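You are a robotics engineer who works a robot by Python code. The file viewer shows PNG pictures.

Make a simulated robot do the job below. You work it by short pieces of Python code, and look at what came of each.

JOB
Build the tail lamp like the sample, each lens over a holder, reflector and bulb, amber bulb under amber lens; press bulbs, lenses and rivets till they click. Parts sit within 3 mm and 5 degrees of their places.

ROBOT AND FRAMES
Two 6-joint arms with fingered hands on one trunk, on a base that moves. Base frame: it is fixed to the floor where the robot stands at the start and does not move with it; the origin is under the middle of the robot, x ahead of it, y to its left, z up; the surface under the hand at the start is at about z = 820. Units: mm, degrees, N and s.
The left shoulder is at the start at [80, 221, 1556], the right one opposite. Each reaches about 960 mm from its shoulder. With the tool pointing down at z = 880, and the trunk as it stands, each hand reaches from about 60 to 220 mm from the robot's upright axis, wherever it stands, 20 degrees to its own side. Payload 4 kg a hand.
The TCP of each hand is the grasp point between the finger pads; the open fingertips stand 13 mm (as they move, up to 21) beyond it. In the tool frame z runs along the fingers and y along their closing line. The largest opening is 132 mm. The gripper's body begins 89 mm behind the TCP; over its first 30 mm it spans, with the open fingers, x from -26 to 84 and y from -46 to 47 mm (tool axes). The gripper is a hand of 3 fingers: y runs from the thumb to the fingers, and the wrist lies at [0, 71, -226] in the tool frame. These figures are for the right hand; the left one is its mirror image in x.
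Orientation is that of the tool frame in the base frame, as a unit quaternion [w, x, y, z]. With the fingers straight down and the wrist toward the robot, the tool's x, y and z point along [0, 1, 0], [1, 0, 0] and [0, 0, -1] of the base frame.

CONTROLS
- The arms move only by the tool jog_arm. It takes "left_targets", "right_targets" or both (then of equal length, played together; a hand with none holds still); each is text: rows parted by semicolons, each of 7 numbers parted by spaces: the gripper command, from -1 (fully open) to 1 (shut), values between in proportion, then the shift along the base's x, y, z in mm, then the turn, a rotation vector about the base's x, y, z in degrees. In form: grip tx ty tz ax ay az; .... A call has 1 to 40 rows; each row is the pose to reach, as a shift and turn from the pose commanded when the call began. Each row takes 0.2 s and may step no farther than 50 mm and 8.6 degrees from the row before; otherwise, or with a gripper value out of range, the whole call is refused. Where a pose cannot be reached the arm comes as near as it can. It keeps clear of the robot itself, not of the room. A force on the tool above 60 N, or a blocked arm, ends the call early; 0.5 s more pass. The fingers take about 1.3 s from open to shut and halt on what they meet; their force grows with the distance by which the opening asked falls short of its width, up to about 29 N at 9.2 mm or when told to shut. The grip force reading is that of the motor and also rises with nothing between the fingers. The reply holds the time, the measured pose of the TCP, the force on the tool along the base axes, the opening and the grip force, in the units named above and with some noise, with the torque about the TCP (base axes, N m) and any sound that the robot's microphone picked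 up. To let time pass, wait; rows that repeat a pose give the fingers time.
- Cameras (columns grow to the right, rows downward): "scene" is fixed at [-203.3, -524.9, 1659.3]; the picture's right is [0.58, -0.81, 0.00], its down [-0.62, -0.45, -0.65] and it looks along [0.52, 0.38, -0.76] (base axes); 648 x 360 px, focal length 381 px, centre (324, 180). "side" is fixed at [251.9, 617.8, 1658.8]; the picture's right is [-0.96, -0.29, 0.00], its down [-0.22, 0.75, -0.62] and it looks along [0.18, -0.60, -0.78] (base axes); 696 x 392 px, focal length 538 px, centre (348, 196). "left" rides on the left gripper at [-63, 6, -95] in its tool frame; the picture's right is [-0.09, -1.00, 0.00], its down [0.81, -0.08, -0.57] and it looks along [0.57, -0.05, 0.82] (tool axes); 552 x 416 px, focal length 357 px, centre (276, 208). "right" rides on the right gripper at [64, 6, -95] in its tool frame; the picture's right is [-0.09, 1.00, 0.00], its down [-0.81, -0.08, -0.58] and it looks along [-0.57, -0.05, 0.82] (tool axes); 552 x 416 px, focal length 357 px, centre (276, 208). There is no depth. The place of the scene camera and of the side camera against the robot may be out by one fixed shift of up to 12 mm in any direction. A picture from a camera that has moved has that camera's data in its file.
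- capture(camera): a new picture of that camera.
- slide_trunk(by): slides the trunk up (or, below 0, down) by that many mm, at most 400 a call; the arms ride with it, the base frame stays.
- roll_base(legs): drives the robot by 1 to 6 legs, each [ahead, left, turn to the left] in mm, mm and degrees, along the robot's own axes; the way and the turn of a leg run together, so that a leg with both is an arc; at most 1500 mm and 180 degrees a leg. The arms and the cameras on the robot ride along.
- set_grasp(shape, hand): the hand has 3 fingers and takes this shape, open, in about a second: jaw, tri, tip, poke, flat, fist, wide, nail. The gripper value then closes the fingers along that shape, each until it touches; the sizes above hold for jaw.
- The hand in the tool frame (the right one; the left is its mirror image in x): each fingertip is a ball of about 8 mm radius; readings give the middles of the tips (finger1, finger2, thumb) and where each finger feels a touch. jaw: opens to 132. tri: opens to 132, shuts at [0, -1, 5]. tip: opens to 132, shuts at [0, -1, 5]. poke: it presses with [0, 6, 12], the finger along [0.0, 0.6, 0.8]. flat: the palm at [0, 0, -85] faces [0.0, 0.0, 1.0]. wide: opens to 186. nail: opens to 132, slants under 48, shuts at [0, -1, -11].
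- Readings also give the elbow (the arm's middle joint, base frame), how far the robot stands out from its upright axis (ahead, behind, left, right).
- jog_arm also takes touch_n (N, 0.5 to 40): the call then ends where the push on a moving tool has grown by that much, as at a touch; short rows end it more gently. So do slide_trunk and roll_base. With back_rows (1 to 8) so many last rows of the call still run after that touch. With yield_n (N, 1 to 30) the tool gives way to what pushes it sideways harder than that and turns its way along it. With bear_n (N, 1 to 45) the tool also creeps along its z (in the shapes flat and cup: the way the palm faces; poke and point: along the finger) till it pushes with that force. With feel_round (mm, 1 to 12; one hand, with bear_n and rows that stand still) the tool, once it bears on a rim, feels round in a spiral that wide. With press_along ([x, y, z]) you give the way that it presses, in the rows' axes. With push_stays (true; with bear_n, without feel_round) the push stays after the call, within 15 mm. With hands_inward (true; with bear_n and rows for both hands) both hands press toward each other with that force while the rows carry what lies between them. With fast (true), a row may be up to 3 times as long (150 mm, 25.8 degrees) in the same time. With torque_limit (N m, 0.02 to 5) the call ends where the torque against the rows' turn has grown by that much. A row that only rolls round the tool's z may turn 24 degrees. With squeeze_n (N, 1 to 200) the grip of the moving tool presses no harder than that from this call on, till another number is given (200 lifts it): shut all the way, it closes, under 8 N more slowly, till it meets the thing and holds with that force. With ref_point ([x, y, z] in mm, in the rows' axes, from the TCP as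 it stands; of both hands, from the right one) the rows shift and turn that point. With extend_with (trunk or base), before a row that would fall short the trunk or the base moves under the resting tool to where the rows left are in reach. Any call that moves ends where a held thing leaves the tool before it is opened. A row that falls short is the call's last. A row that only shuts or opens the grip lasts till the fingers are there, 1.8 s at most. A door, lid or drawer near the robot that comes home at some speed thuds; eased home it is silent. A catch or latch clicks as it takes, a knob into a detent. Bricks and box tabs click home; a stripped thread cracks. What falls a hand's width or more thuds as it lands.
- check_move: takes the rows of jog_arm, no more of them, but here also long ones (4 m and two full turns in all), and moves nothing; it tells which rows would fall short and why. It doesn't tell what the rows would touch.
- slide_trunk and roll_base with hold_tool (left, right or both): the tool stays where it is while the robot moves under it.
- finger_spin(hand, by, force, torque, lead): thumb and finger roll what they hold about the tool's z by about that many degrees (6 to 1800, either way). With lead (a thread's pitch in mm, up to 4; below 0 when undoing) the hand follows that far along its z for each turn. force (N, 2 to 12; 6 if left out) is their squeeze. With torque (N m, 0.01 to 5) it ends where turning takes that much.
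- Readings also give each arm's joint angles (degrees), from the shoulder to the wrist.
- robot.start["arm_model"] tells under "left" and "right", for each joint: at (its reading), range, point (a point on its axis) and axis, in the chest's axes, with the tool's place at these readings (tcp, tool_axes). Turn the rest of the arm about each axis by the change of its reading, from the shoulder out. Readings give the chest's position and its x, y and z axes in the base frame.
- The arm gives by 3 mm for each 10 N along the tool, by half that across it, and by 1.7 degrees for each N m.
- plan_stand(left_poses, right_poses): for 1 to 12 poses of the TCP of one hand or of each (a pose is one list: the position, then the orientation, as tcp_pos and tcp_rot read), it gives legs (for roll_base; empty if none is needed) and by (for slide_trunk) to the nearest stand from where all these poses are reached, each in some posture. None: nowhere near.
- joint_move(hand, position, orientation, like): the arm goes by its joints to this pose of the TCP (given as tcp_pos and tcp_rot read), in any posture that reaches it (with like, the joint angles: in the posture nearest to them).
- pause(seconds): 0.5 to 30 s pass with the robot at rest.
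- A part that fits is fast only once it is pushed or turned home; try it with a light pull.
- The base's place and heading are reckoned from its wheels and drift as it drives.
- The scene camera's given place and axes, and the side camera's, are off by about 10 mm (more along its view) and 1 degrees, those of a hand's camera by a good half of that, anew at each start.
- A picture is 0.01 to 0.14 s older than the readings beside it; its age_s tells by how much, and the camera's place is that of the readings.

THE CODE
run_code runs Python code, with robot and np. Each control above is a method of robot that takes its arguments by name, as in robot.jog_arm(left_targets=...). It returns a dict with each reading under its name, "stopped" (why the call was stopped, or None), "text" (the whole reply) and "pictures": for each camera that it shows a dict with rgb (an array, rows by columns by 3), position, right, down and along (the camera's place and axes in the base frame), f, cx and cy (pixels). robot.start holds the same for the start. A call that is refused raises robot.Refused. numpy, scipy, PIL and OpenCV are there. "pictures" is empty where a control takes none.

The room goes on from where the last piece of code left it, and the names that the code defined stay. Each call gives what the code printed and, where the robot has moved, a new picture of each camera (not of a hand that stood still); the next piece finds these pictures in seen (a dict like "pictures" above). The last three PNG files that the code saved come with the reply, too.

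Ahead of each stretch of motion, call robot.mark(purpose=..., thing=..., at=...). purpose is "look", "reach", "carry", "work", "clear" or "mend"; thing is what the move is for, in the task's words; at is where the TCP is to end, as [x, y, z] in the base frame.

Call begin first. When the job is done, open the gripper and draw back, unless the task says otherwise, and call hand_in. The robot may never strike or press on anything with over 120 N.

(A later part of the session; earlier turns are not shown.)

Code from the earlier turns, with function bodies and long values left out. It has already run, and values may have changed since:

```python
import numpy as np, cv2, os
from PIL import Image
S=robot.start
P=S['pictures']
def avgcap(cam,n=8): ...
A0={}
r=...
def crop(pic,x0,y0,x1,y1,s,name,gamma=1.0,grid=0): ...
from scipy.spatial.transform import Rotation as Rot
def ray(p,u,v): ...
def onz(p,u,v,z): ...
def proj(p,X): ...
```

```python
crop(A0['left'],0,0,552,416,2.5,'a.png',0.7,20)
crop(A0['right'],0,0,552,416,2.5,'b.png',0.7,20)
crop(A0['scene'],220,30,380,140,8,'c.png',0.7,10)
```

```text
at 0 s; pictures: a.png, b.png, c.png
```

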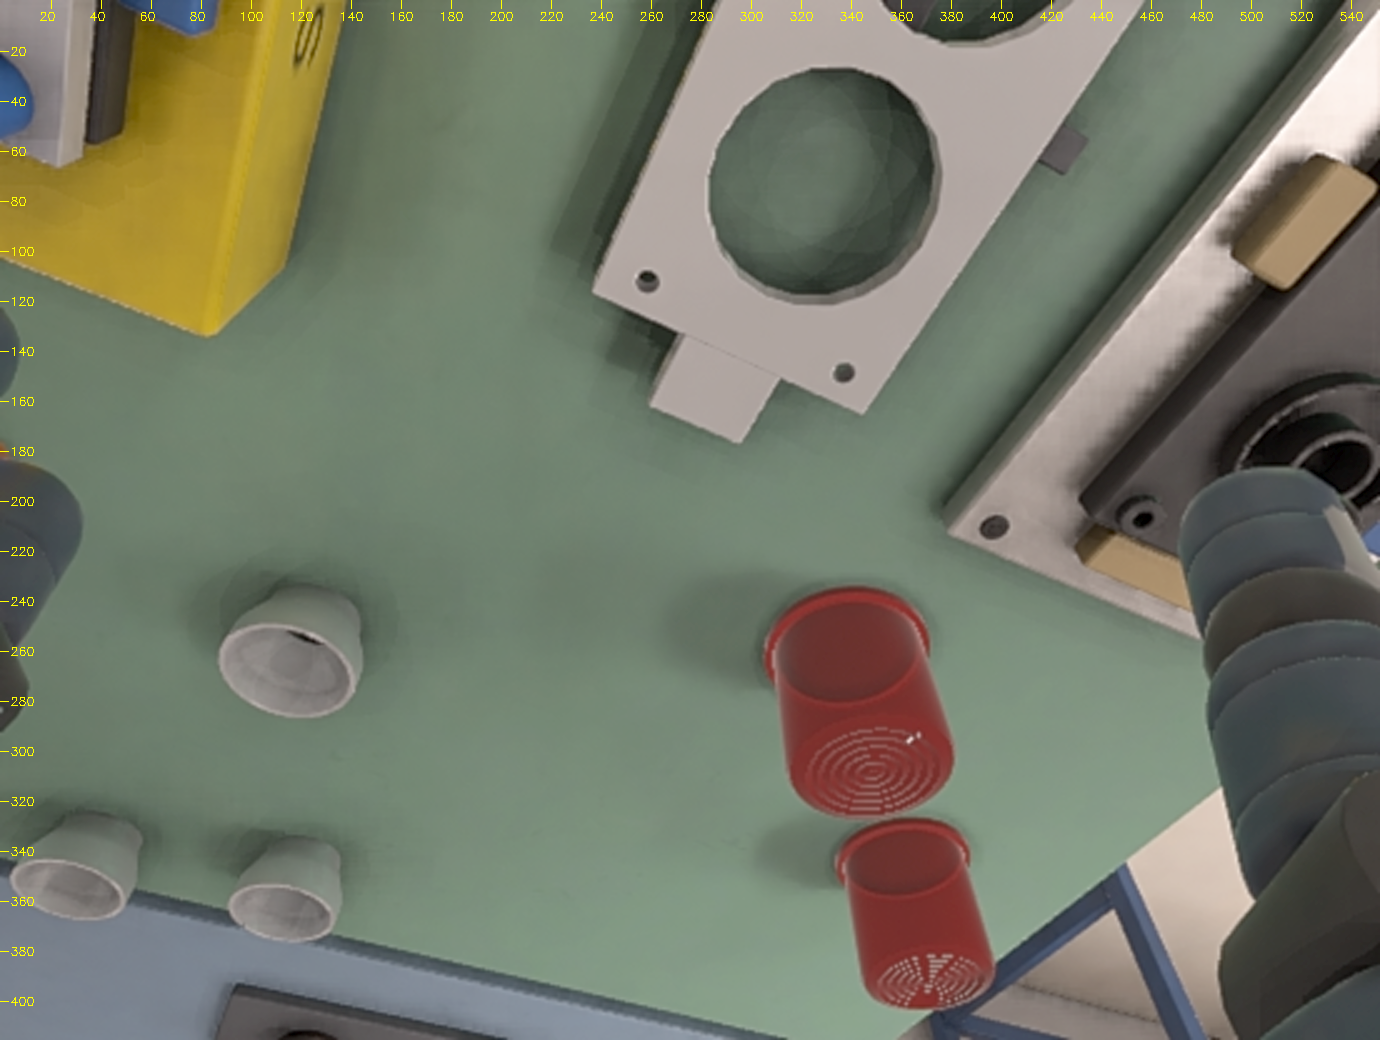

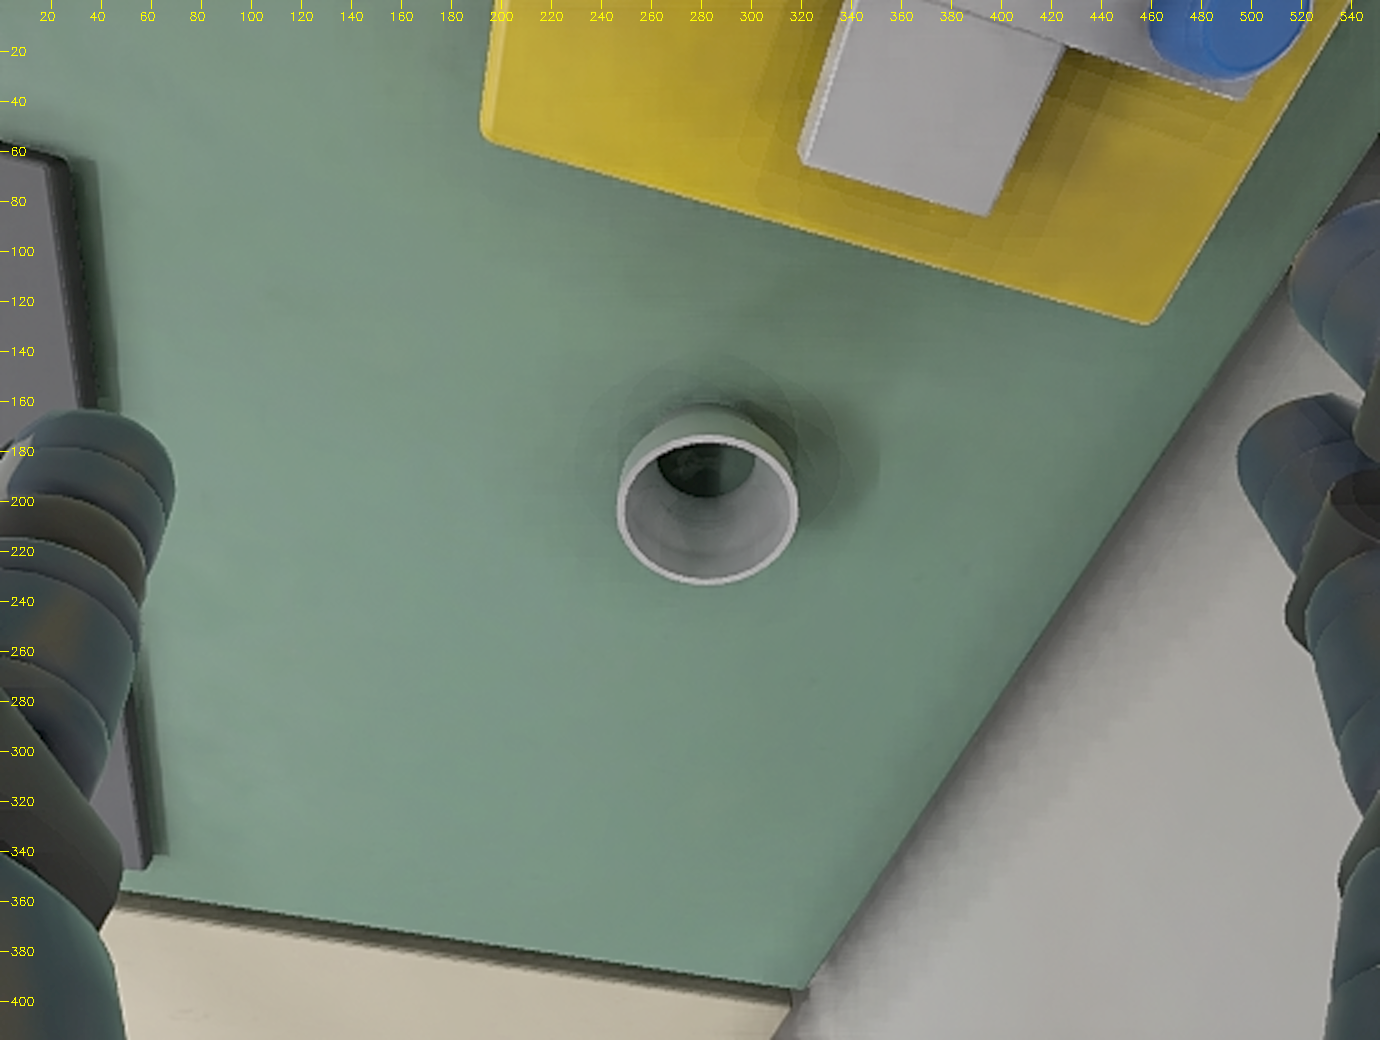

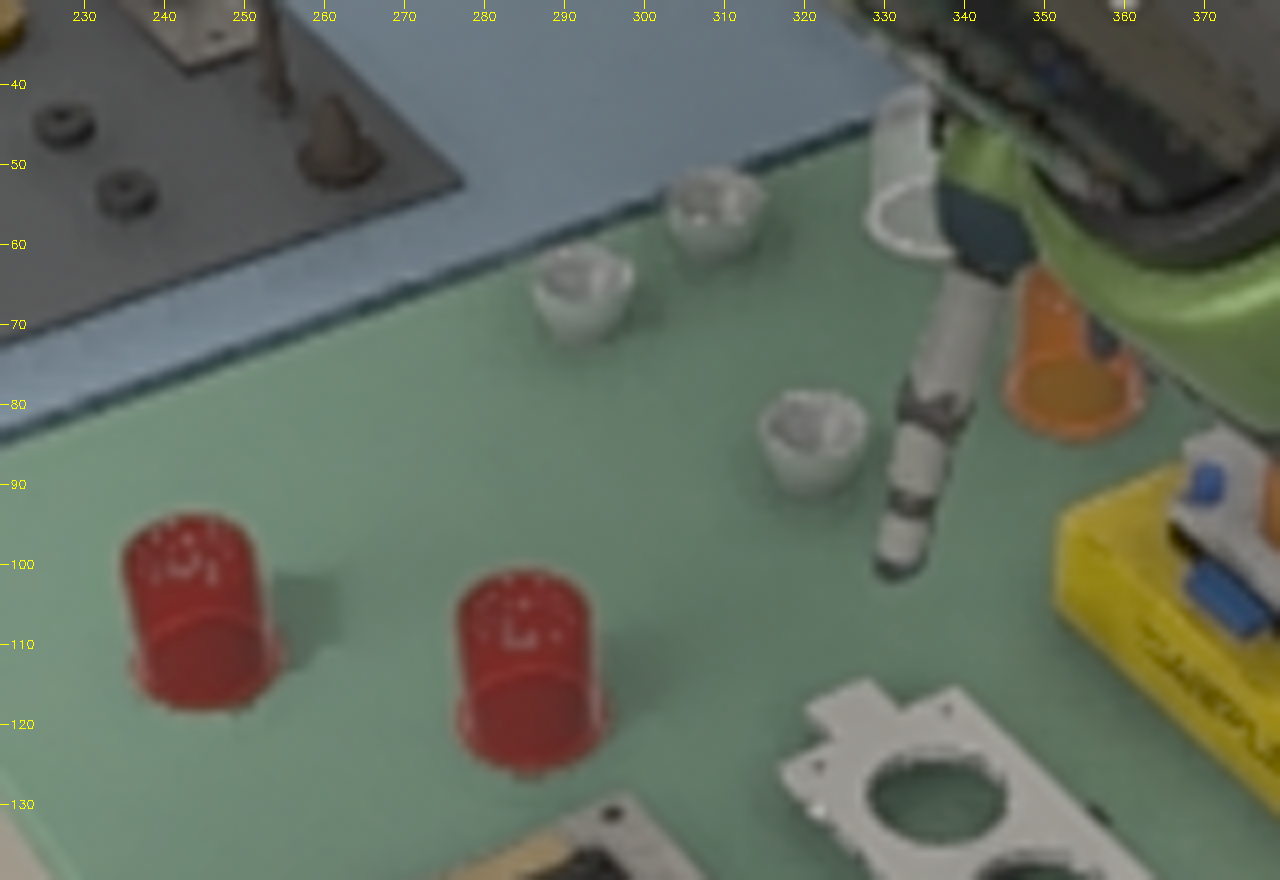

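```python
from scipy.optimize import least_squares
def qR(q): return Rot.from_quat([q[1],q[2],q[3],q[0]]).as_matrix()
def Rq(R):
    q=Rot.from_matrix(R).as_quat(); return [q[3],q[0],q[1],q[2]]
def camR(p):
    R=np.stack([p['right'],p['down'],p['along']],1)
    U,_,Vt=np.linalg.svd(R); return U@Vt
VIEWS={}
for c in A0: VIEWS[c+'0']=dict(cam=c,pic=A0[c])
OBS=[]
def add(view,x0,y0,s,d,sig=0.4):
    for k,(X,Y) in d.items(): OBS.append((view,k,x0+X/s,y0+Y/s,sig))
add('side0',320,105,7,dict(F1=(767,87),F2=(1090,242),F3=(117,773),F4=(467,986),S1=(438,664),S2=(574,514),S3=(703,370),S4=(827,238),H1=(265,720),H2=(447,828)))
add('scene0',250,100,8,dict(F3=(373,254),F4=(109,370),F1=(900,850),F2=(611,1013),S1=(327,378),S2=(426,494),S3=(531,617),S4=(643,748),B1=(708,150),B2=(579,205),B3=(1165,604),B4=(1030,679)))
add('left0',0,0,2.5,dict(F3=(994,527),H1=(1143,518),B1=(647,281),B2=(844,372),R1=(291,670),R2=(283,911),R3=(70,889),L1=(873,771),L2=(928,980)),0.6)
add('side0',170,20,4,dict(B1=(488,603),B2=(580,659),B3=(808,307),B4=(896,350)))
add('scene0',330,195,7,dict(M1=(592,44),M2=(43,372),M3=(553,1037),M4=(1134,591),Ha=(550,196),Hb=(699,309),Hc=(904,431),Hd=(478,488),b1=(405,240),b2=(525,374),b3=(654,518),b4=(792,674),r1=(214,357),r2=(331,501),r3=(456,655),r4=(591,821)))
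add('side0',385,30,8,dict(M1=(84,425),M2=(862,788),M3=(1271,293),Ha=(408,353),Hb=(481,229),Hd=(822,351),b1=(540,463),b2=(648,348),b3=(751,240),b4=(848,140),r1=(804,587),r2=(909,467),r3=(1008,354),r4=(1101,248)))
add('right0',0,0,2.5,dict(M1=(60,160),M4=(145,868)),1.5)
add('right0',0,0,2.5,dict(R4=(707,510)),0.6)
add('scene0',330,55,8,dict(R4=(1103,1000)))
add('scene0',220,30,8,dict(R1=(813,425),R2=(583,278),R3=(716,200),L1=(524,615),L2=(189,556)),0.6)
add('side0',40,130,4,dict(R1=(677,332),R2=(471,584),R3=(308,517),L1=(1071,383),L2=(1089,659)),0.6)
CAL={c:np.zeros(6) for c in ['scene','side','left','right']}
def corr(p,c,x=None):
    x=CAL[c] if x is None else x
    R=camR(p); q=dict(p)
    q['position']=p['position']+R@x[:3]
    R2=R@Rot.from_rotvec(np.radians(x[3:6])).as_matrix()
    q['right'],q['down'],q['along']=R2[:,0],R2[:,1],R2[:,2]
    return q
def tri(rays):
    A=np.zeros((3,3));b=np.zeros(3)
    for o,d in rays:
        M=np.eye(3)-np.outer(d,d);A+=M;b+=M@o
    return np.linalg.solve(A,b)
def BA(zpri={},verbose=True):
    global PT
    names=sorted({o[1] for o in OBS if sum(1 for q in OBS if q[1]==o[1])>=2})
    cams=['scene','side','left','right']
    X0=[tri([ray(corr(VIEWS[o[0]]['pic'],VIEWS[o[0]]['cam']),o[2],o[3]) for o in OBS if o[1]==n]) for n in names]
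    ob=[o for o in OBS if o[1] in names]
    idx={n:i for i,n in enumerate(names)}
    def res(x):
        C={c:x[6*i:6*i+6] for i,c in enumerate(cams)}
        X=x[24:].reshape(-1,3)
        V={k:corr(v['pic'],v['cam'],C[v['cam']]) for k,v in VIEWS.items()}
        r=[(proj(V[o[0]],X[idx[o[1]]])-[o[2],o[3]])/o[4] for o in ob]
        r=list(np.concatenate(r))
        for c in cams:
            s=[10,10,14,.7,.7,.7] if c in('scene','side') else [3,3,4,.4,.4,.4]
            r+=list(C[c]/s)
        for n,(z,s) in zpri.items(): r.append((X[idx[n],2]-z)/s)
        for grp in [['F1','F2','F3','F4'],['S1','S2','S3','S4'],['B1','B2','B3','B4'],['M1','M2','M3','M4'],['R1','R2','R3','R4'],['b1','b2','b3','b4'],['r1','r2','r3','r4'],['Ha','Hb','Hd'],['L1','L2']]:
            z=np.array([X[idx[n],2] for n in grp if n in idx]); r+=list((z-z.mean())/0.3)
        return np.array(r)
    x0=np.concatenate([CAL[c] for c in cams]+[np.ravel(X0)])
    s=least_squares(res,x0,loss='soft_l1',f_scale=2)
    for i,c in enumerate(cams): CAL[c]=s.x[6*i:6*i+6]
    PT={n:s.x[24+3*i:27+3*i] for n,i in idx.items()}
    if verbose:
        for c in cams: print(c,CAL[c].round(2))
        for n in names: print(n,PT[n].round(1))
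        r=s.fun[:2*len(ob)].reshape(-1,2)
        print('rms',np.sqrt((r**2).mean()),[(o[0],o[1],q.round(1)) for o,q in zip(ob,r) if np.abs(q).max()>2])
BA()
np.set_printoptions(suppress=True,precision=2)
sd=corr(A0['side'],'side'); sc=corr(A0['scene'],'scene')
print('Hc',onz(sc,330+904/7,195+431/7,PT['Ha'][2]))
print('amber',onz(sd,40+498/4,130+148/4,PT['L1'][2]),'clear',onz(sd,40+214/4,130+314/4,PT['L1'][2]))
```

```text
scene [ 4.04 -0.84  9.01 -0.73  0.4  -0.3 ]
side [-9.76 -9.19  2.   -0.05  0.22  0.58]
left [ 1.17  3.58  7.77 -0.14  0.45 -0.08]
right [ 0.47  4.08  3.   -0.06  0.06  0.05]
B1 [570.7 -37.1 853.2]
B2 [515.2 -16.1 853.1]
B3 [ 472.3 -295.8  853.2]
B4 [ 416.5 -274.8  853.1]
F1 [ 336.  -274.5  844.2]
F2 [ 229.5 -234.5  844.2]
F3 [454.4  37.4 844.2]
F4 [347.9  78.3 844.2]
H1 [418.1  20.  858.9]
Ha [ 346.8 -399.3  864.5]
Hb [ 336.1 -461.8  864.5]
Hd [ 232.3 -433.   864.5]
L1 [486.9 105.  888.9]
L2 [436.5 231.5 888.9]
M1 [ 435.8 -375.3  837. ]
M2 [ 197.9 -286.3  836.9]
M3 [ 104.  -533.1  837. ]
M4 [ 341.2 -622.1  837. ]
R1 [681.3 107.5 858.8]
R2 [708.  255.1 858.8]
R3 [793.4 245.  858.9]
R4 [ 568.1 -463.6  858.9]
S1 [376.9  -4.7 866.7]
S2 [353.4 -66.9 866.6]
S3 [ 329.8 -129.8  866.6]
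S4 [ 305.5 -192.1  866.6]
b1 [ 302.9 -366.3  860.6]
b2 [ 280.8 -425.2  860.6]
b3 [ 258.6 -483.9  860.6]
b4 [ 236.3 -542.2  860.5]
r1 [ 224.9 -336.7  859. ]
r2 [ 202.5 -395.7  858.9]
r3 [ 180.3 -454.2  858.9]
r4 [ 158.2 -512.5  858.9]
rms 0.295498818888379 []
Hc [ 333.12 -536.91  864.53]
amber [796.2   49.45 888.9 ] clear [871.5  175.19 888.9 ]
at 0 s; pictures: none, as the robot has not moved
```

```python
AM=S['arm_model']
def FK(hand,q,chest=None,full=False):
    m=AM[hand]
    T=np.eye(4); pts=[]
    for i in range(7):
        a=np.array(m['axis'][i]); p=np.array(m['point'][i])
        pts.append(T[:3,:3]@p+T[:3,3])
        if np.linalg.norm(a)<.5: continue
        R=Rot.from_rotvec(a/np.linalg.norm(a)*np.radians(q[i]-m['at'][i])).as_matrix()
        M=np.eye(4);M[:3,:3]=R;M[:3,3]=p-R@p
        T=T@M
    P_=T[:3,:3]@np.array(m['tcp'])+T[:3,3]; R_=T[:3,:3]@np.array(m['tool_axes']).T
    cp,cR=chest
    if full: return cR@P_+cp,cR@R_,np.array(pts)@cR.T+cp
    return cR@P_+cp,cR@R_
def chest_of(r,dz=0): return (np.array(r['chest position'])+[0,0,dz],np.array(r['chest axes']).T)
print(FK('left',S['left_joint angles'],chest_of(S)))
R0=np.array([[0,1,0],[1,0,0],[0,0,-1.]]).T
def Rz(a): return Rot.from_euler('z',a,degrees=True).as_matrix()
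def IK(hand,p,R,chest,q0):
    m=AM[hand]; ii=[0,1,3,4,5,6]
    lo=np.array([m['range'][i][0] for i in ii]);hi=np.array([m['range'][i][1] for i in ii])
    def f(x):
        q=np.zeros(7);q[ii]=x
        a,b=FK(hand,q,chest)
        return np.concatenate([a-p,300*Rot.from_matrix(b@R.T).as_rotvec()])
    s=least_squares(f,np.clip(np.array(q0)[ii],lo+.01,hi-.01),bounds=(lo,hi),max_nfev=40)
    q=np.zeros(7);q[ii]=s.x
    return q,np.linalg.norm(s.fun),min((s.x-lo).min(),(hi-s.x).min())
import time
t=time.time()
for hand,pts,yaws in [('right',[(305,-192,870),(377,-5,870),(158,-512,850),(333,-537,850),(568,-464,850)],[-90,-60,-30,0,30,60,90,120,150]),('left',[(305,-192,880),(377,-5,880),(436,231,860),(793,245,850),(871,175,860),(796,49,860)],[90,60,30,0,-30,-60,-90,-120,-150])]:
  for dz in [0,-100,-200,-300]:
    print(hand,dz)
    for yaw in yaws:
        out=[]
        for p in pts:
            q=np.array(S[hand+'_joint angles'])
            for a in np.linspace(0,yaw,3)[1:]:
                q,e,mg=IK(hand,np.array(p),Rz(a)@R0,chest_of(S,dz),q)
            out.append('%4.0f'%mg if e<1 else '   x')
        print('  ',yaw,' '.join(out))
print(time.time()-t)
```

```text
(array([560.64, -63.46, 988.8 ]), array([[ 0.,  1.,  0.],
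       [ 1., -0.,  0.],
       [ 0.,  0., -1.]]))
right 0
   -90   26   47    x    7    x
   -60   10   28    x    3    x
   -30    x   12    4    4    x
   0    x    0   17   11    x
   30    x    x   35   24    x
   60    3    x   43   41    x
   90   17    6   22   53    x
   120   36   21    x    8    x
   150   37   39    x    x    x
right -100
   -90   14   34    x    x   13
   -60    x   15    x    x    x
   -30    x    x    x    x    x
   0    x    x    3    x    8
   30    x    x   22   10   11
   60    x    x   34   28   23
   90    4    x   16   42   39
   120   24    8    x    5   37
   150   22   26    x    x    x
right -200
   -90    0   20    x    x    x
   -60    x    2    x    x    x
   -30    x    x    x    x    x
   0    x    x    x    x    x
   30    x    x    9    x    x
   60    x    x   18   15    9
   90    x    x   11   32   25
   120   10    x    x    2   30
   150    6   13    x    x    x
right -300
   -90    x    6    x    x    x
   -60    x    x    x    x    x
   -30    x    x    x    x    x
   0    x    x    x    x    x
   30    x    x    x    x    x
   60    x    x    6    3    x
   90    x    x    3   16   14
   120    x    x    x    0   23
   150    x    0    x    x    x
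left 0
   90   37   47   24    x    x    x
   60   47   27    9    x    x    x
   30   29   11    0    x    x    x
   0   15    x    x    x    x    x
   -30    7    x    1    x    x    x
   -60    5    x   11    x    x    x
   -90    7    5   26    x    x    x
   -120   14   19   46    x    x    x
   -150   27   37   40    x    x    x
left -100
   90   28   34   11    x    x    x
   60   33   15    x    x    x    x
   30   15    x    x    x    x    x
   0    x    x    x    x    x    x
   -30    x    x    x    x    x    x
   -60    x    x    x    x    x    x
   -90    x    x   13    x    x    x
   -120    x    6   32    x    x    x
   -150   13   24   31    x    x    x
left -200
   90   22   20    x    x    x    x
   60   20    2    x    x    x    x
   30    3    x    x    x    x    x
   0    x    x    x    x    x    x
   -30    x    x    x    x    x    x
   -60    x    x    x    x    x    x
   -90    x    x    x    x    x    x
   -120    x    x   19    x    x    x
   -150    x    x   22    x    x    x
left -300
   90   16    5    x    x    x    x
   60    7    x    x    x    x    x
   30    x    x    x    x    x    x
   0    x    x    x    x    x    x
   -30    x    x    x    x    x    x
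   -60    x    x    x    x    x    x
   -90    x    x    x    x    x    x
   -120    x    x    x    x    x    x
   -150    x    x    x    x    x    x
47.993003368377686
at 0 s; pictures: none, as the robot has not moved
```

```python
def rotm(a,deg):
    a=a/np.linalg.norm(a);t=np.radians(deg);K=np.array([[0,-a[2],a[1]],[a[2],0,-a[0]],[-a[1],a[0],0]])
    return np.eye(3)+np.sin(t)*K+(1-np.cos(t))*K@K
def sub1(a,p,q):
    p=p-a*(a@p);q=q-a*(a@q); return np.degrees(np.arctan2(a@np.cross(p,q),p@q))
def wrap(a): return (a+180)%360-180
GEO={}
for h in ['left','right']:
    m=AM[h]; ax=[np.array(a)/max(np.linalg.norm(a),1e-9) for a in m['axis']]; pt=[np.array(p) for p in m['point']]
    Rt=np.array(m['tool_axes']).T;U,_,Vt=np.linalg.svd(Rt);Rt=U@Vt
    GEO[h]=dict(ax=ax,pt=pt,Rt=Rt,w=Rt.T@(pt[5]-np.array(m['tcp'])),at=np.array(m['at']),rng=np.array(m['range']))
def AIK(h,p,R,chest):
    g=GEO[h];ax,pt=g['ax'],g['pt'];cp,cR=chest
    Rc=cR.T@R; W=cR.T@(np.asarray(p,float)-cp)+Rc@g['w']
    sh,el,w0=pt[1],pt[3],pt[5]
    d1=sub1(ax[0],w0-sh,W-sh)
    W1=sh+rotm(ax[0],-d1)@(W-sh)
    L1=np.linalg.norm(el-sh);L2=np.linalg.norm(w0-el);D=np.linalg.norm(W1-sh)
    if D>L1+L2: return []
    b=np.degrees(np.arccos(np.clip((D*D-L1*L1-L2*L2)/(2*L1*L2),-1,1)))
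    d4=b-sub1(ax[3],el-sh,w0-el)
    R4=rotm(ax[3],d4); w1=el+R4@(w0-el)
    d2=sub1(ax[1],w1-sh,W1-sh)
    Ra=rotm(ax[0],d1)@rotm(ax[1],d2)@R4
    Rw=Ra.T@Rc@g['Rt'].T
    t=Rw@ax[6]; out=[]
    a5,a6,a7=ax[4],ax[5],ax[6]
    ang0=sub1(a6,a5,a7); ang=np.degrees(np.arccos(np.clip(t@a5,-1,1)))
    for s in (1,-1):
        d6=wrap(s*ang-ang0); R6=rotm(a6,d6)
        d5=sub1(a5,R6@a7,t); R5=rotm(a5,d5)
        R7=(R5@R6).T@Rw; d7=sub1(a7,a6,R7@a6)
        q=wrap(g['at']+np.array([d1,d2,0,d4,d5,d6,d7]))
        mg=np.minimum(q-g['rng'][:,0],g['rng'][:,1]-q); mg[2]=999
        out.append((q,mg.min(),int(mg.argmin())))
    out.sort(key=lambda o:o[0][5])
    return out
print(AIK('left',S['left_tcp_pos'],qR(S['left_tcp_rot']),chest_of(S)))
print(AIK('right',S['right_tcp_pos'],qR(S['right_tcp_rot']),chest_of(S)))
zt=830
U_=np.array([np.cos(np.radians(-20.9)),np.sin(np.radians(-20.9)),0]);V_=np.array([-U_[1],U_[0],0])
def uv(p): return np.array([p@U_,p@V_,p[2]]).round(0)
for n,p in dict(cornerFarL=onz(sd,49,238,zt),front1=onz(sd,492,180,zt),front2=onz(sd,340,392,zt),frontR=onz(sd,571,71,zt),farR=onz(sc,577,231,zt),frontL=onz(sc,196,96,zt),
  leg=onz(sd,460,245,0),leg2=onz(sd,474,228,0),legs=onz(sc,264,218,0),basefront=onz(sc,300,275,250),basefront2=onz(sd,430,292,250),basefront3=onz(sd,520,297,250),base4=onz(sd,410,392,250)).items(): print(n,p.round(0),uv(p))
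print('estop',tri([ray(sc,238,269),ray(sc,238,269.01)]) if 0 else '', tri([ray(sc,291,308),ray(sd,457,312)]))
for n in PT: print(n,uv(PT[n]),end='; ')
crop(A0['scene'],0,80,380,360,3,'a.png',0.6,20)
crop(A0['side'],330,100,696,392,3,'b.png',0.6,20)
```

```text
[(array([ -27.17,   47.02,    0.  ,   29.49,   18.46, -112.26,   28.69]), np.float64(2.739087960152105), 5), (array([ -27.17,   47.02,    0.  ,   29.49, -161.53,  112.27, -151.3 ]), np.float64(2.4685302726593363), 4)]
[(array([  17.84,   39.36,    0.  ,   36.2 ,  -12.35, -113.85,  -18.98]), np.float64(1.1488181003139033), 5), (array([ 17.84,  39.36,   0.  ,  36.2 , 167.65, 113.85, 161.03]), np.float64(-3.650031442093791), 4)]
cornerFarL [959. 226. 830.] [815. 553. 830.]
front1 [ 182. -144.  830.] [221. -70. 830.]
front2 [356. 348. 830.] [208. 452. 830.]
frontR [  39. -544.  830.] [ 230. -495.  830.]
farR [ 601. -751.  830.] [ 829. -488.  830.]
frontL [402. 433. 830.] [221. 548. 830.]
leg [ 176. -550.    0.] [ 361. -451.    0.]
leg2 [ 137. -641.    0.] [ 357. -550.    0.]
legs [526. 360.  -0.] [363. 524.  -0.]
basefront [297. -68. 250.] [302.  43. 250.]
basefront2 [ 249. -187.  250.] [299. -86. 250.]
basefront3 [  -6. -244.  250.] [  81. -230.  250.]
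base4 [245. 114. 250.] [188. 194. 250.]
estop  [ 165.31 -130.38  278.72]
B1 [546. 169. 853.]; B2 [487. 169. 853.]; B3 [ 547. -108.  853.]; B4 [ 487. -108.  853.]; F1 [ 412. -137.  844.]; F2 [ 298. -137.  844.]; F3 [411. 197. 844.]; F4 [297. 197. 844.]; H1 [383. 168. 859.]; Ha [ 466. -249.  865.]; Hb [ 479. -312.  865.]; Hd [ 371. -322.  865.]; L1 [417. 272. 889.]; L2 [325. 372. 889.]; M1 [ 541. -195.  837.]; M2 [ 287. -197.  837.]; M3 [ 287. -461.  837.]; M4 [ 541. -459.  837.]; R1 [598. 343. 859.]; R2 [570. 491. 859.]; R3 [654. 512. 859.]; R4 [ 696. -230.  859.]; S1 [354. 130. 867.]; S2 [354.  64. 867.]; S3 [354.  -4. 867.]; S4 [354. -70. 867.]; b1 [ 414. -234.  861.]; b2 [ 414. -297.  861.]; b3 [ 414. -360.  861.]; b4 [ 414. -422.  861.]; r1 [ 330. -234.  859.]; r2 [ 330. -297.  859.]; r3 [ 330. -360.  859.]; r4 [ 331. -422.  859.];
at 0 s; pictures: a.png, b.png
```

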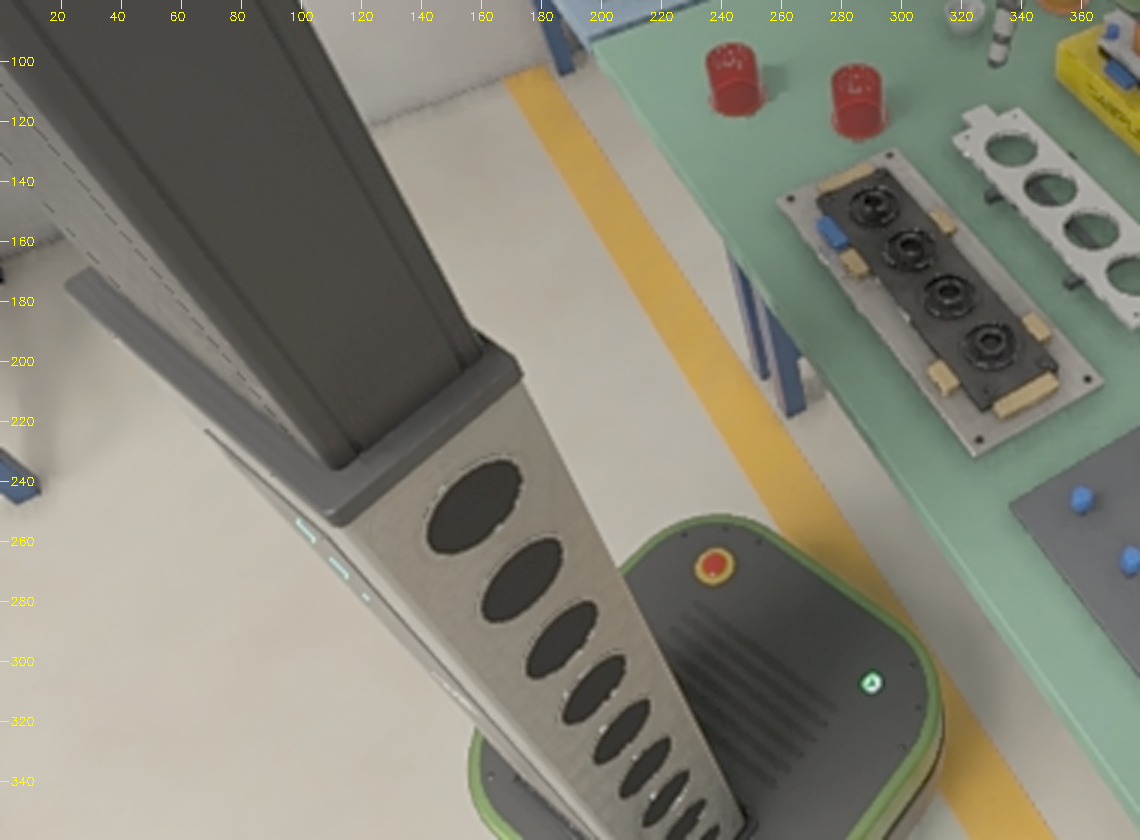

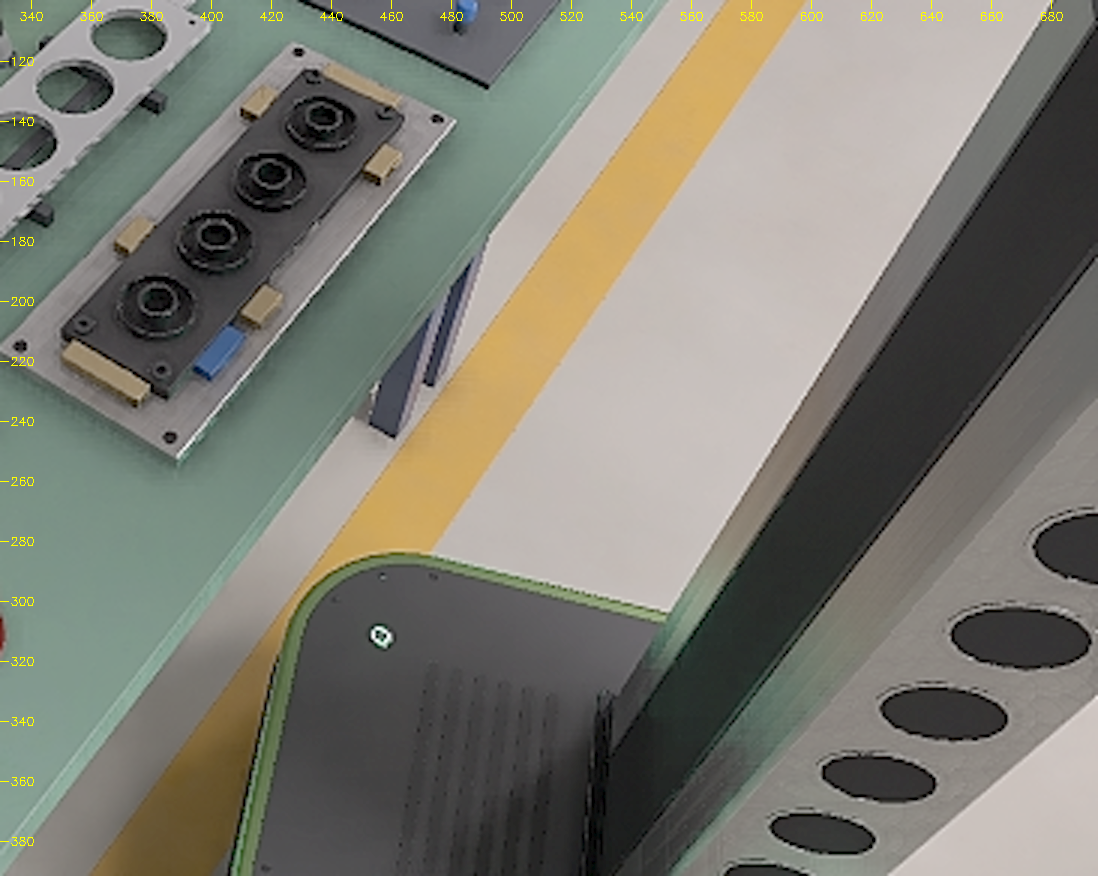

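```python
def best(h,p,R,ch,branch=0):
    o=AIK(h,p,R,ch)
    return o[branch] if o else (None,-99,-1)
# left arm, target straight ahead of the shoulder
for dz in [30,0,-75,-150,-225,-300,-400,-500]:
    print('dz',dz,' yaw:',' '.join('%6d'%y for y in range(-180,180,30)))
    for d in [200,300,400,500,600,700,750]:
        out=[]
        for yaw in range(-180,180,30):
            q,mg,j=best('left',np.array([80+d,221,860]),Rz(yaw)@R0,chest_of(S,dz))
            out.append('%4.0f/%d'%(mg,j) if q is not None else '     x')
        print('   %4d     '%d,' '.join(out))
```

```text
dz 30  yaw:   -180   -150   -120    -90    -60    -30      0     30     60     90    120    150
    200        -8/6   35/1   39/1   26/5   12/5    3/5    0/5    3/5   12/5   26/5   39/1   35/1
    300        -8/6   48/6   48/5   28/5   13/5    4/5    0/5    4/5   13/5   28/5   47/5   48/6
    400        -8/6   44/6   50/5   31/5   18/5    9/5    7/5    9/5   18/5   31/5   50/5   45/6
    500        -8/6   46/6   46/3   30/3      x      x      x      x      x   29/3   46/3   46/6
    600           x      x      x      x      x      x      x      x      x      x      x      x
    700           x      x      x      x      x      x      x      x      x      x      x      x
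    750           x      x      x      x      x      x      x      x      x      x      x      x
dz 0  yaw:   -180   -150   -120    -90    -60    -30      0     30     60     90    120    150
    200        -8/6   33/1   37/1   23/5    8/5   -1/5   -5/5   -2/5    8/5   22/5   37/1   33/1
    300        -8/6   45/6   44/5   24/5    8/5   -2/5   -5/5   -2/5    8/5   24/5   44/5   45/6
    400        -8/6   41/6   46/5   27/5   12/5    3/5   -0/5    3/5   12/5   27/5   46/5   41/6
    500        -8/6   41/6   51/5   34/5   25/3      x      x      x   25/3   34/5   51/5   41/6
    600        -8/6   24/3      x      x      x      x      x      x      x      x      x   24/3
    700           x      x      x      x      x      x      x      x      x      x      x      x
    750           x      x      x      x      x      x      x      x      x      x      x      x
dz -75  yaw:   -180   -150   -120    -90    -60    -30      0     30     60     90    120    150
    200        -8/6   26/3   28/3   13/5   -3/5  -13/5  -17/5  -13/5   -3/5   13/5   28/3   26/3
    300        -8/6   35/3   34/5   14/5   -2/5  -14/5  -18/5  -14/5   -2/5   14/5   34/5   35/3
    400        -8/6   34/6   36/5   17/5    1/5  -10/5  -14/5  -10/5    1/5   17/5   36/5   34/6
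    500        -8/6   33/6   40/5   22/5    8/5   -0/5   -3/5   -0/5    8/5   22/5   40/5   33/6
    600        -8/6   37/6   43/3      x      x      x      x      x      x      x   43/3   37/6
    700           x      x      x      x      x      x      x      x      x      x      x      x
    750           x      x      x      x      x      x      x      x      x      x      x      x
dz -150  yaw:   -180   -150   -120    -90    -60    -30      0     30     60     90    120    150
    200        -8/6   13/3   16/3    3/5  -13/5  -25/5  -30/5  -25/5  -13/5    3/5   16/3   13/3
    300        -8/6   22/3   24/5    5/5  -12/5  -25/5  -31/5  -25/5  -13/5    5/5   24/5   22/3
    400        -8/6   28/6   26/5    7/5   -9/5  -22/5  -27/5  -22/5   -9/5    7/5   26/5   28/6
    500        -8/6   28/6   30/5   12/5   -3/5  -14/5  -18/5  -14/5   -3/5   12/5   30/5   28/6
    600        -8/6   30/6   37/5   22/5   13/5      x      x      x   13/5   22/5   37/5   30/6
    700        -8/6   24/3      x      x      x      x      x      x      x      x      x   24/3
    750           x      x      x      x      x      x      x      x      x      x      x      x
dz -225  yaw:   -180   -150   -120    -90    -60    -30      0     30     60     90    120    150
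    200        -8/6    1/3    4/3   -7/5  -24/5  -37/5  -43/5  -37/5  -24/5   -7/5    4/3    1/3
    300        -8/6   12/3   14/5   -5/5  -22/5  -36/5  -43/5  -37/5  -22/5   -5/5   14/5   12/3
    400        -8/6   23/6   16/5   -2/5  -18/5  -33/5  -39/5  -33/5  -19/5   -2/5   16/5   23/6
    500        -8/6   23/6   20/5    4/5  -12/5  -25/5  -30/5  -25/5  -12/5    4/5   20/5   23/6
    600        -8/6   25/6   28/5   12/5   -1/5   -8/5  -10/5   -8/5   -1/5   12/5   28/5   25/6
    700        -8/6   30/6   29/3      x      x      x      x      x      x      x   29/3   30/6
    750           x      x      x      x      x      x      x      x      x      x      x      x
dz -300  yaw:   -180   -150   -120    -90    -60    -30      0     30     60     90    120    150
    200       -11/3  -10/3   -6/3  -17/5  -33/5  -48/5  -58/5  -48/5  -33/5  -17/5   -6/3  -10/3
    300        -8/6    3/3    2/5  -14/5  -30/5  -46/5  -56/5  -46/5  -30/5  -14/5    2/5    3/3
    400        -8/6   18/5    5/5  -10/5  -26/5  -42/5  -50/5  -42/5  -26/5  -10/5    5/5   18/5
    500        -8/6   19/6   11/5   -4/5  -20/5  -34/5  -41/5  -34/5  -20/5   -4/5   11/5   19/6
    600        -8/6   21/6   19/5    4/5  -10/5  -20/5  -24/5  -20/5  -10/5    4/5   19/5   21/6
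    700        -8/6   26/6   33/5      x      x      x      x      x      x      x   33/5   26/6
    750        -8/6   30/3      x      x      x      x      x      x      x      x      x   30/3
dz -400  yaw:   -180   -150   -120    -90    -60    -30      0     30     60     90    120    150
    200       -22/3  -20/3  -18/5  -27/5  -37/5  -46/5  -50/5  -46/5  -37/5  -27/5  -18/5  -20/3
    300        -8/6   -5/5  -13/5  -24/5  -36/5  -48/5  -57/5  -48/5  -36/5  -24/5  -13/5   -5/5
    400        -8/6    1/5   -7/5  -19/5  -33/5  -49/5  -65/5  -49/5  -33/5  -19/5   -7/5    1/5
    500        -8/6    8/5   -0/5  -13/5  -28/5  -44/5  -53/5  -44/5  -28/5  -13/5   -0/5    8/5
    600        -8/6   16/6    9/5   -4/5  -19/5  -32/5  -37/5  -32/5  -19/5   -4/5    9/5   17/6
    700        -8/6   21/6   22/5   12/5      x      x      x      x      x   12/5   22/5   21/6
    750        -8/6   25/6   14/3      x      x      x      x      x      x      x   13/3   25/6
dz -500  yaw:   -180   -150   -120    -90    -60    -30      0     30     60     90    120    150
    200       -48/5  -36/5  -25/5  -23/5  -24/5  -27/5  -28/5  -27/5  -24/5  -23/5  -25/5  -36/5
    300       -28/5  -26/5  -24/5  -26/5  -32/5  -38/5  -41/5  -38/5  -32/5  -26/5  -24/5  -26/5
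    400       -14/5  -15/5  -18/5  -24/5  -34/5  -46/5  -53/5  -46/5  -34/5  -24/5  -18/5  -15/5
    500        -8/6   -4/5   -9/5  -19/5  -32/5  -48/5  -64/5  -48/5  -32/5  -19/5   -9/5   -4/5
    600        -8/6    8/5    1/5  -11/5  -25/5  -39/5  -46/5  -39/5  -25/5  -11/5    1/5    8/5
    700        -8/6   18/6   15/5    5/5      x      x      x      x      x    5/5   15/5   18/6
    750        -8/6   21/6   21/3      x      x      x      x      x      x      x   21/3   22/6
at 0 s; pictures: none, as the robot has not moved
```

```python
def W(u,v,z): return U_*u+V_*v+np.array([0,0,z])
def chest_at(u,v,hd,dz):
    R=Rz(hd); return (W(u,v,0)+R@np.array([4,-3,0])+[0,0,1555.7+dz],R)
TL={'clear':(751,475,880),'amber':(726,331,880),'R3':(654,512,862),'R2':(570,491,862),'R1':(598,343,862),'L1':(417,272,880),'L2':(325,372,880)}
TR={'R4':(696,-230,862),'Ha':(466,-249,868),'Hc':(503,-383,868),'Hd':(371,-322,868),'r1':(330,-234,865),'r4':(330,-422,865),'b4':(414,-422,868)}
HS={'S1':(354,130,910),'S4':(354,-70,910),'S1u':(354,130,1000),'S4u':(354,-70,1000)}
def evalstand(u,v,hd,dz,show=False):
    ch=chest_at(u,v,hd,dz); tot=[]
    for h,T,yaws,yh in [('left',TL,range(-210,-109,10),range(-220,-171,10)),('right',TR,range(50,171,10),range(130,181,10))]:
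        for TT,ys in ((T,yaws),(HS,yh)):
            for n,p in TT.items():
                c=[(best(h,W(*p),Rz(y)@R0,ch),y) for y in ys]
                (q,mg,j),y=max(c,key=lambda c:c[0][1])
                tot.append(mg)
                if show: print(h,n,'yaw',y,'margin %.0f'%mg,j,None if q is None else q.round(0),None if q is None else uv(FK(h,q,ch,True)[2][3]))
    return min(tot)
res=[]
for hd in [-10,-21,-30,-40]:
  for u in [0,30,60]:
    for v in [0,50,100,150]:
      for dz in [-100,-150,-200]:
        res.append((evalstand(u,v,hd,dz),u,v,hd,dz))
res.sort(reverse=True)
for r in res[:14]: print(r)
evalstand(*res[0][1:],show=True)
```

```text
(np.float64(13.079618719839118), 0, 100, -30, -100)
(np.float64(11.486998442351705), 0, 150, -30, -100)
(np.float64(9.734234260679557), 30, 150, -40, -100)
(np.float64(9.616790488259312), 30, 100, -30, -100)
(np.float64(8.472864948414895), 0, 100, -21, -100)
(np.float64(8.411012252540957), 0, 50, -30, -100)
(np.float64(8.252166288103354), 30, 50, -21, -100)
(np.float64(7.938570121926361), 60, 150, -40, -100)
(np.float64(7.676073449590604), 30, 150, -30, -100)
(np.float64(6.770228274678743), 0, 150, -21, -100)
(np.float64(6.222059244418915), 60, 100, -30, -100)
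(np.float64(6.168691075527192), 30, 0, -21, -100)
(np.float64(6.106079455450811), 0, 150, -40, -150)
(np.float64(5.954447532326981), 0, 100, -30, -150)
left clear yaw -150 margin 38 3 [  20.   40.    0.   40.  -31.  -53. -127.] [ 380.  357. 1196.]
left amber yaw -150 margin 49 5 [   6.   32.    0.   56.  -35.  -66. -118.] [ 342.  293. 1157.]
left R3 yaw -130 margin 47 5 [  24.   25.    0.   63.  -35.  -68. -117.] [ 302.  356. 1134.]
left R2 yaw -130 margin 42 5 [  25.   10.    0.   85.  -34.  -73. -121.] [ 215.  332. 1094.]
left R1 yaw -150 margin 43 5 [   7.    9.    0.   87.  -33.  -72. -123.] [ 210.  301. 1092.]
left L1 yaw -150 margin 30 5 [  -9.  -17.    0.  116.  -37.  -85. -112.] [  47.  326. 1085.]
left L2 yaw -120 margin 23 3 [   9.  -28.    0.  124.  -40.  -89. -101.] [ -30.  305. 1107.]
left S1 yaw -180 margin 25 3 [ -40.  -17.    0.  122.  -37.  -89. -115.] [  64.  361. 1086.]
left S4 yaw -220 margin 36 6 [ -55.    2.    0.  103.  -28.  -76. -136.] [ 136.  258. 1083.]
left S1u yaw -180 margin 13 3 [ -40.  -13.    0.  134.  -38. -102. -125.] [  82.  340. 1082.]
left S4u yaw -220 margin 26 5 [ -55.    6.    0.  114.  -27.  -89. -143.] [ 148.  235. 1087.]
right R4 yaw 120 margin 34 3 [  -4.   41.    0.   36.  -30.  -47. -131.] [ 317. -156. 1199.]
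right Ha yaw 100 margin 42 5 [  -1.    1.    0.   97.  -31.  -73. -127.] [  89. -139. 1082.]
right Hc yaw 90 margin 43 6 [  14.   14.    0.   81.  -30.  -68. -129.] [ 161. -182. 1102.]
right Hd yaw 170 margin 40 3 [ 29.  -8.   0. 107.  31. -73. 128.] [  32. -123. 1080.]
right r1 yaw 90 margin 32 3 [  -1.  -18.    0.  115.  -35.  -78. -117.] [ -36. -121. 1088.]
right r4 yaw 70 margin 42 5 [  28.   -3.    0.  101.  -32.  -73. -126.] [  56. -142. 1080.]
right b4 yaw 80 margin 43 6 [  23.    6.    0.   91.  -30.  -71. -129.] [ 108. -172. 1087.]
right S1 yaw 160 margin 38 5 [ -57.   -4.    0.  109.  -28.  -77. -134.] [  54. -121. 1080.]
right S4 yaw 130 margin 26 3 [ -30.  -17.    0.  121.  -30.  -78. -130.] [ -25. -159. 1087.]
right S1u yaw 160 margin 24 5 [ -56.    1.    0.  120.  -28.  -91. -141.] [  72. -101. 1082.]
right S4u yaw 130 margin 13 3 [ -30.  -13.    0.  134.  -30.  -92. -139.] [   1. -149. 1082.]
at 0 s; pictures: none, as the robot has not moved
```

```python
def evalstand(u,v,hd,dz,show=False):
    ch=chest_at(u,v,hd,dz); tot=[]
    for h,T,yaws,yh in [('left',TL,range(-210,-109,10),range(-220,-181,10)),('right',TR,range(-200,-99,10),range(-170,-109,10))]:
        for TT,ys in ((T,yaws),(HS,yh)):
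            for n,p in TT.items():
                c=[(best(h,W(*p),Rz(y)@R0,ch),y) for y in ys]
                c=[k for k in c if k[0][0] is None or k[0][0][4]*(1 if h=='right' else -1)>0] or [((None,-99,0),0)]
                (q,mg,j),y=max(c,key=lambda c:c[0][1])
                tot.append(mg)
                if show: print(h,n,'yaw',y,'margin %.0f'%mg,j,None if q is None else q.round(0),None if q is None else uv(FK(h,q,ch,True)[2][3]))
    return min(tot)
res=[]
for hd in [-21,-26,-31]:
  for u in [-30,0,30,60]:
    for v in [70,100,130]:
      for dz in [0,-40,-80]:
        res.append((round(evalstand(u,v,hd,dz)),u,v,hd,dz))
res.sort(reverse=True)
print(res[:14]); print([r for r in res if r[4]==0][:5])
evalstand(*res[0][1:],show=True)
```

```text
[(23, 60, 130, -31, 0), (21, 60, 130, -26, 0), (21, 60, 100, -26, 0), (21, 60, 100, -31, 0), (20, 60, 70, -26, 0), (19, 60, 130, -21, 0), (19, 30, 130, -31, -40), (18, 60, 70, -31, 0), (18, 30, 100, -26, -40), (17, 60, 130, -31, -40), (17, 30, 130, -26, -40), (17, 30, 100, -31, -40), (17, 0, 130, -31, -80), (16, 30, 130, -21, -40)]
[(23, 60, 130, -31, 0), (21, 60, 130, -26, 0), (21, 60, 100, -26, 0), (21, 60, 100, -31, 0), (20, 60, 70, -26, 0)]
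left clear yaw -160 margin 40 6 [  21.   29.    0.   43.  -30.  -40. -132.] [ 389.  372. 1247.]
left amber yaw -160 margin 53 3 [   5.   22.    0.   55.  -36.  -52. -117.] [ 350.  316. 1222.]
left R3 yaw -130 margin 57 3 [  24.   17.    0.   59.  -40.  -58. -107.] [ 318.  367. 1208.]
left R2 yaw -130 margin 53 5 [  24.    2.    0.   78.  -38.  -62. -110.] [ 226.  344. 1182.]
left R1 yaw -150 margin 53 5 [   3.    2.    0.   79.  -38.  -62. -110.] [ 225.  326. 1182.]
left L1 yaw -160 margin 42 1 [-20. -24.   0. 105. -40. -71. -99.] [  75.  390. 1197.]
left L2 yaw -120 margin 31 1 [ -2. -35.   0. 111. -41. -81. -79.] [  -1.  371. 1225.]
left S1 yaw -200 margin 38 3 [ -52.  -23.    0.  109.  -37.  -70. -109.] [ 126.  429. 1195.]
left S4 yaw -220 margin 43 0 [ -64.    2.    0.   86.  -35.  -67. -118.] [ 192.  280. 1183.]
left S1u yaw -190 margin 24 3 [ -53.  -21.    0.  123.  -38.  -89. -109.] [ 132.  423. 1193.]
left S4u yaw -220 margin 36 5 [ -64.    2.    0.  101.  -32.  -79. -126.] [ 192.  281. 1183.]
right R4 yaw -200 margin 23 3 [  4.  37.   0.  25.  23. -25. 148.] [ 349. -164. 1282.]
right Ha yaw -180 margin 55 6 [ 20.  -4.   0.  86.  35. -59. 117.] [ 111. -109. 1180.]
right Hc yaw -190 margin 58 5 [ 31.  12.   0.  66.  37. -57. 113.] [ 187. -180. 1198.]
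right Hd yaw -200 margin 53 6 [ 38. -11.   0.  93.  35. -58. 119.] [  76.  -77. 1181.]
right r1 yaw -180 margin 45 1 [ 33. -21.   0. 100.  40. -65. 103.] [  26.  -33. 1193.]
right r4 yaw -200 margin 48 5 [ 53.  -2.   0.  83.  39. -67. 104.] [ 111. -126. 1180.]
right b4 yaw -200 margin 55 5 [ 43.   5.   0.  75.  37. -60. 113.] [ 143. -159. 1186.]
right S1 yaw -110 margin 46 5 [-43. -12.   0. 100.  36. -69. 114.] [  67. -124. 1181.]
right S4 yaw -140 margin 37 3 [ -3. -24.   0. 110.  39. -73. 104.] [ -16.  -88. 1198.]
right S1u yaw -110 margin 32 3 [-43. -12.   0. 115.  34. -82. 123.] [  67. -124. 1181.]
right S4u yaw -130 margin 23 5 [ -2. -23.   0. 124.  39. -92. 106.] [  -8.  -87. 1195.]
at 0 s; pictures: none, as the robot has not moved
```

```python
LAST=S
YAW={'left':0.,'right':0.}
GRIP={'left':-1.,'right':-1.}
def gv(w): return float(np.clip(1-2*w/132.,-1,1))
def Rof(p): return Rot.from_rotvec(np.radians([p[4],p[5],0])).as_matrix()@Rz(p[3])@R0
def cur(h,r=None):
    r=LAST if r is None else r
    R=qR(r[h+'_tcp_rot']); z=R[:,2]
    ax=np.cross([0,0,-1.],z); s=np.linalg.norm(ax)
    t=ax/s*np.arcsin(min(s,1)) if s>1e-9 else np.zeros(3)
    M=Rot.from_rotvec(-t).as_matrix()@R@R0.T
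    y=np.degrees(np.arctan2(M[1,0],M[0,0])); y=YAW[h]+wrap(y-YAW[h])
    return np.array([*r[h+'_tcp_pos'],y,*np.degrees(t[:2]),GRIP[h]])
def path(h,wps,vmax=42.,wmax=8.0,rad=40.,vend=None,n=None):
    """wps: [x,y,z,yaw,tiltx,tilty,grip]; rounded corners, eased ends"""
    Pn=[cur(h)]+[np.array(w,float) for w in wps]
    def dist(a,b):
        d=b-a; return max(np.linalg.norm(d[:3])/vmax,np.linalg.norm(d[3:6])/wmax,abs(d[6])/0.33,1e-6)
    pts=[Pn[0]]
    for i in range(1,len(Pn)-1):
        a,b,c=Pn[i-1],Pn[i],Pn[i+1]
        rr=rad[i-1] if np.ndim(rad) else rad
        f1=min(.5,rr/max(np.linalg.norm((b-a)[:3]),1e-6));f2=min(.5,rr/max(np.linalg.norm((c-b)[:3]),1e-6))
        p0=b+(a-b)*f1;p2=b+(c-b)*f2
        for t in np.linspace(0,1,12): pts.append((1-t)**2*p0+2*t*(1-t)*b+t*t*p2)
    pts.append(Pn[-1]); pts=np.array(pts)
    s=np.concatenate([[0],np.cumsum([dist(a,b) for a,b in zip(pts[:-1],pts[1:])])])
    L=s[-1]
    def prof(N): 
        i=np.arange(N); return np.minimum(1,np.minimum((i+.7)/2.2,(N-i-.5)/2.6))
    N=1
    while prof(N).sum()<L: N+=1
    if n: N=max(N,n)
    ss=np.cumsum(prof(N)); ss=ss/ss[-1]*L
    return np.stack([np.interp(ss,s,pts[:,k]) for k in range(7)],1)
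def rows(h,Pp):
    c=cur(h); Rc=Rof(c); out=[]
    for p in Pp:
        rv=np.degrees(Rot.from_matrix(Rof(p)@Rc.T).as_rotvec())
        out.append('%.3f %.2f %.2f %.2f %.2f %.2f %.2f'%(p[6],*(p[:3]-c[:3]),*rv))
    return '; '.join(out)
def margins(h,Pp):
    o=[best(h,p[:3],Rof(p),chest_of(LAST)) for p in Pp]
    return ' '.join('%.0f/%d'%(m,j) for q,m,j in o)
def brief(r,hs=('left','right')):
    print('t=%.1f stopped=%s'%(r['clock'],r['stopped']))
    for h in hs:
        print(' ',h,cur(h,r)[:6].round(1),'F',r[h+'_ft_force'],'T',r[h+'_wrist_torque'],'w',r[h+'_width'],'gf',r[h+'_gripper_force'])
    known=('clock','left_tcp','right_tcp','left_ft_force:','right_ft_force:','left_wrist','right_wrist','left_width','right_width','left_gripper_f','right_gripper_f','left_shape','right_shape','left_fingertips','right_fingertips','left_joint','right_joint','left_elbow','right_elbow','trunk travel','robot x','stands out','chest ')
    for l in r['text'].split('\n'):
        if l.strip() and not l.startswith(known): print('   >',l)
def upd(r):
    global LAST
    LAST=r; return r
def go(left=None,right=None,quiet=False,**kw):
    D={h:np.array(p) for h,p in (('left',left),('right',right)) if p is not None}
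    N=max(len(p) for p in D.values())
    a={h+'_targets':rows(h,list(p)+[p[-1]]*(N-len(p))) for h,p in D.items()}
    r=robot.jog_arm(**a,**kw)
    for h,p in D.items(): YAW[h]=p[-1][3]; GRIP[h]=p[-1][6]
    upd(r)
    if not quiet: brief(r,list(D))
    return r
def chk(left=None,right=None):
    D={h:np.array(p) for h,p in (('left',left),('right',right)) if p is not None}
    N=max(len(p) for p in D.values())
    for h,p in D.items(): print(h,len(p),margins(h,p))
    a={h+'_targets':rows(h,list(p)+[p[-1]]*(N-len(p))) for h,p in D.items()}
    print(robot.check_move(**a)['text'])
pl=path('left',[[560,-30,1000,-35,0,-12,-1],[545,40,1020,-100,0,0,-1]])
pr=path('right',[[560,-400,965,-25,0,-12,-1],[500,-360,1000,-100,0,0,-1]])
chk(pl,pr)
```

```text
left 15 1/5 -2/5 -5/5 -7/5 -8/5 -9/5 -9/5 -8/5 -7/5 -5/5 -3/5 -1/5 2/5 4/5 5/5
right 15 -0/5 -2/5 -4/5 -5/5 -6/5 -7/5 -7/5 -7/5 -6/5 -4/5 -2/5 0/5 3/5 5/5 6/5
left hand would fall short: row 2, 3, 4, 5, 6, 7, 8, 9, 10, 11, 12, 13, 14, 15 (row 2: joint 5 at its end (1 is at the shoulder); short by 6.0 mm and 5.0 degrees; another posture of the arm reaches the last pose; with extend_with the robot looks for a place from which the rows are in reach)
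right hand would fall short: row 2, 3, 4, 5, 6, 7, 8, 9, 10, 11, 12, 13, 14, 15 (row 2: joint 5 at its end (1 is at the shoulder); short by 9.0 mm and 7.0 degrees; another posture of the arm reaches the last pose; with extend_with the robot looks for a place from which the rows are in reach)
left fingertips at the last pose, as now bent (base frame): [[518.0, -30.0, 1017.0], [542.0, -34.0, 1017.0], [556.0, 115.0, 1018.0]]
right fingertips at the last pose, as now bent (base frame): [[497.0, -433.0, 997.0], [473.0, -429.0, 997.0], [511.0, -284.0, 997.0]]
at 0 s; pictures: scene, side
```

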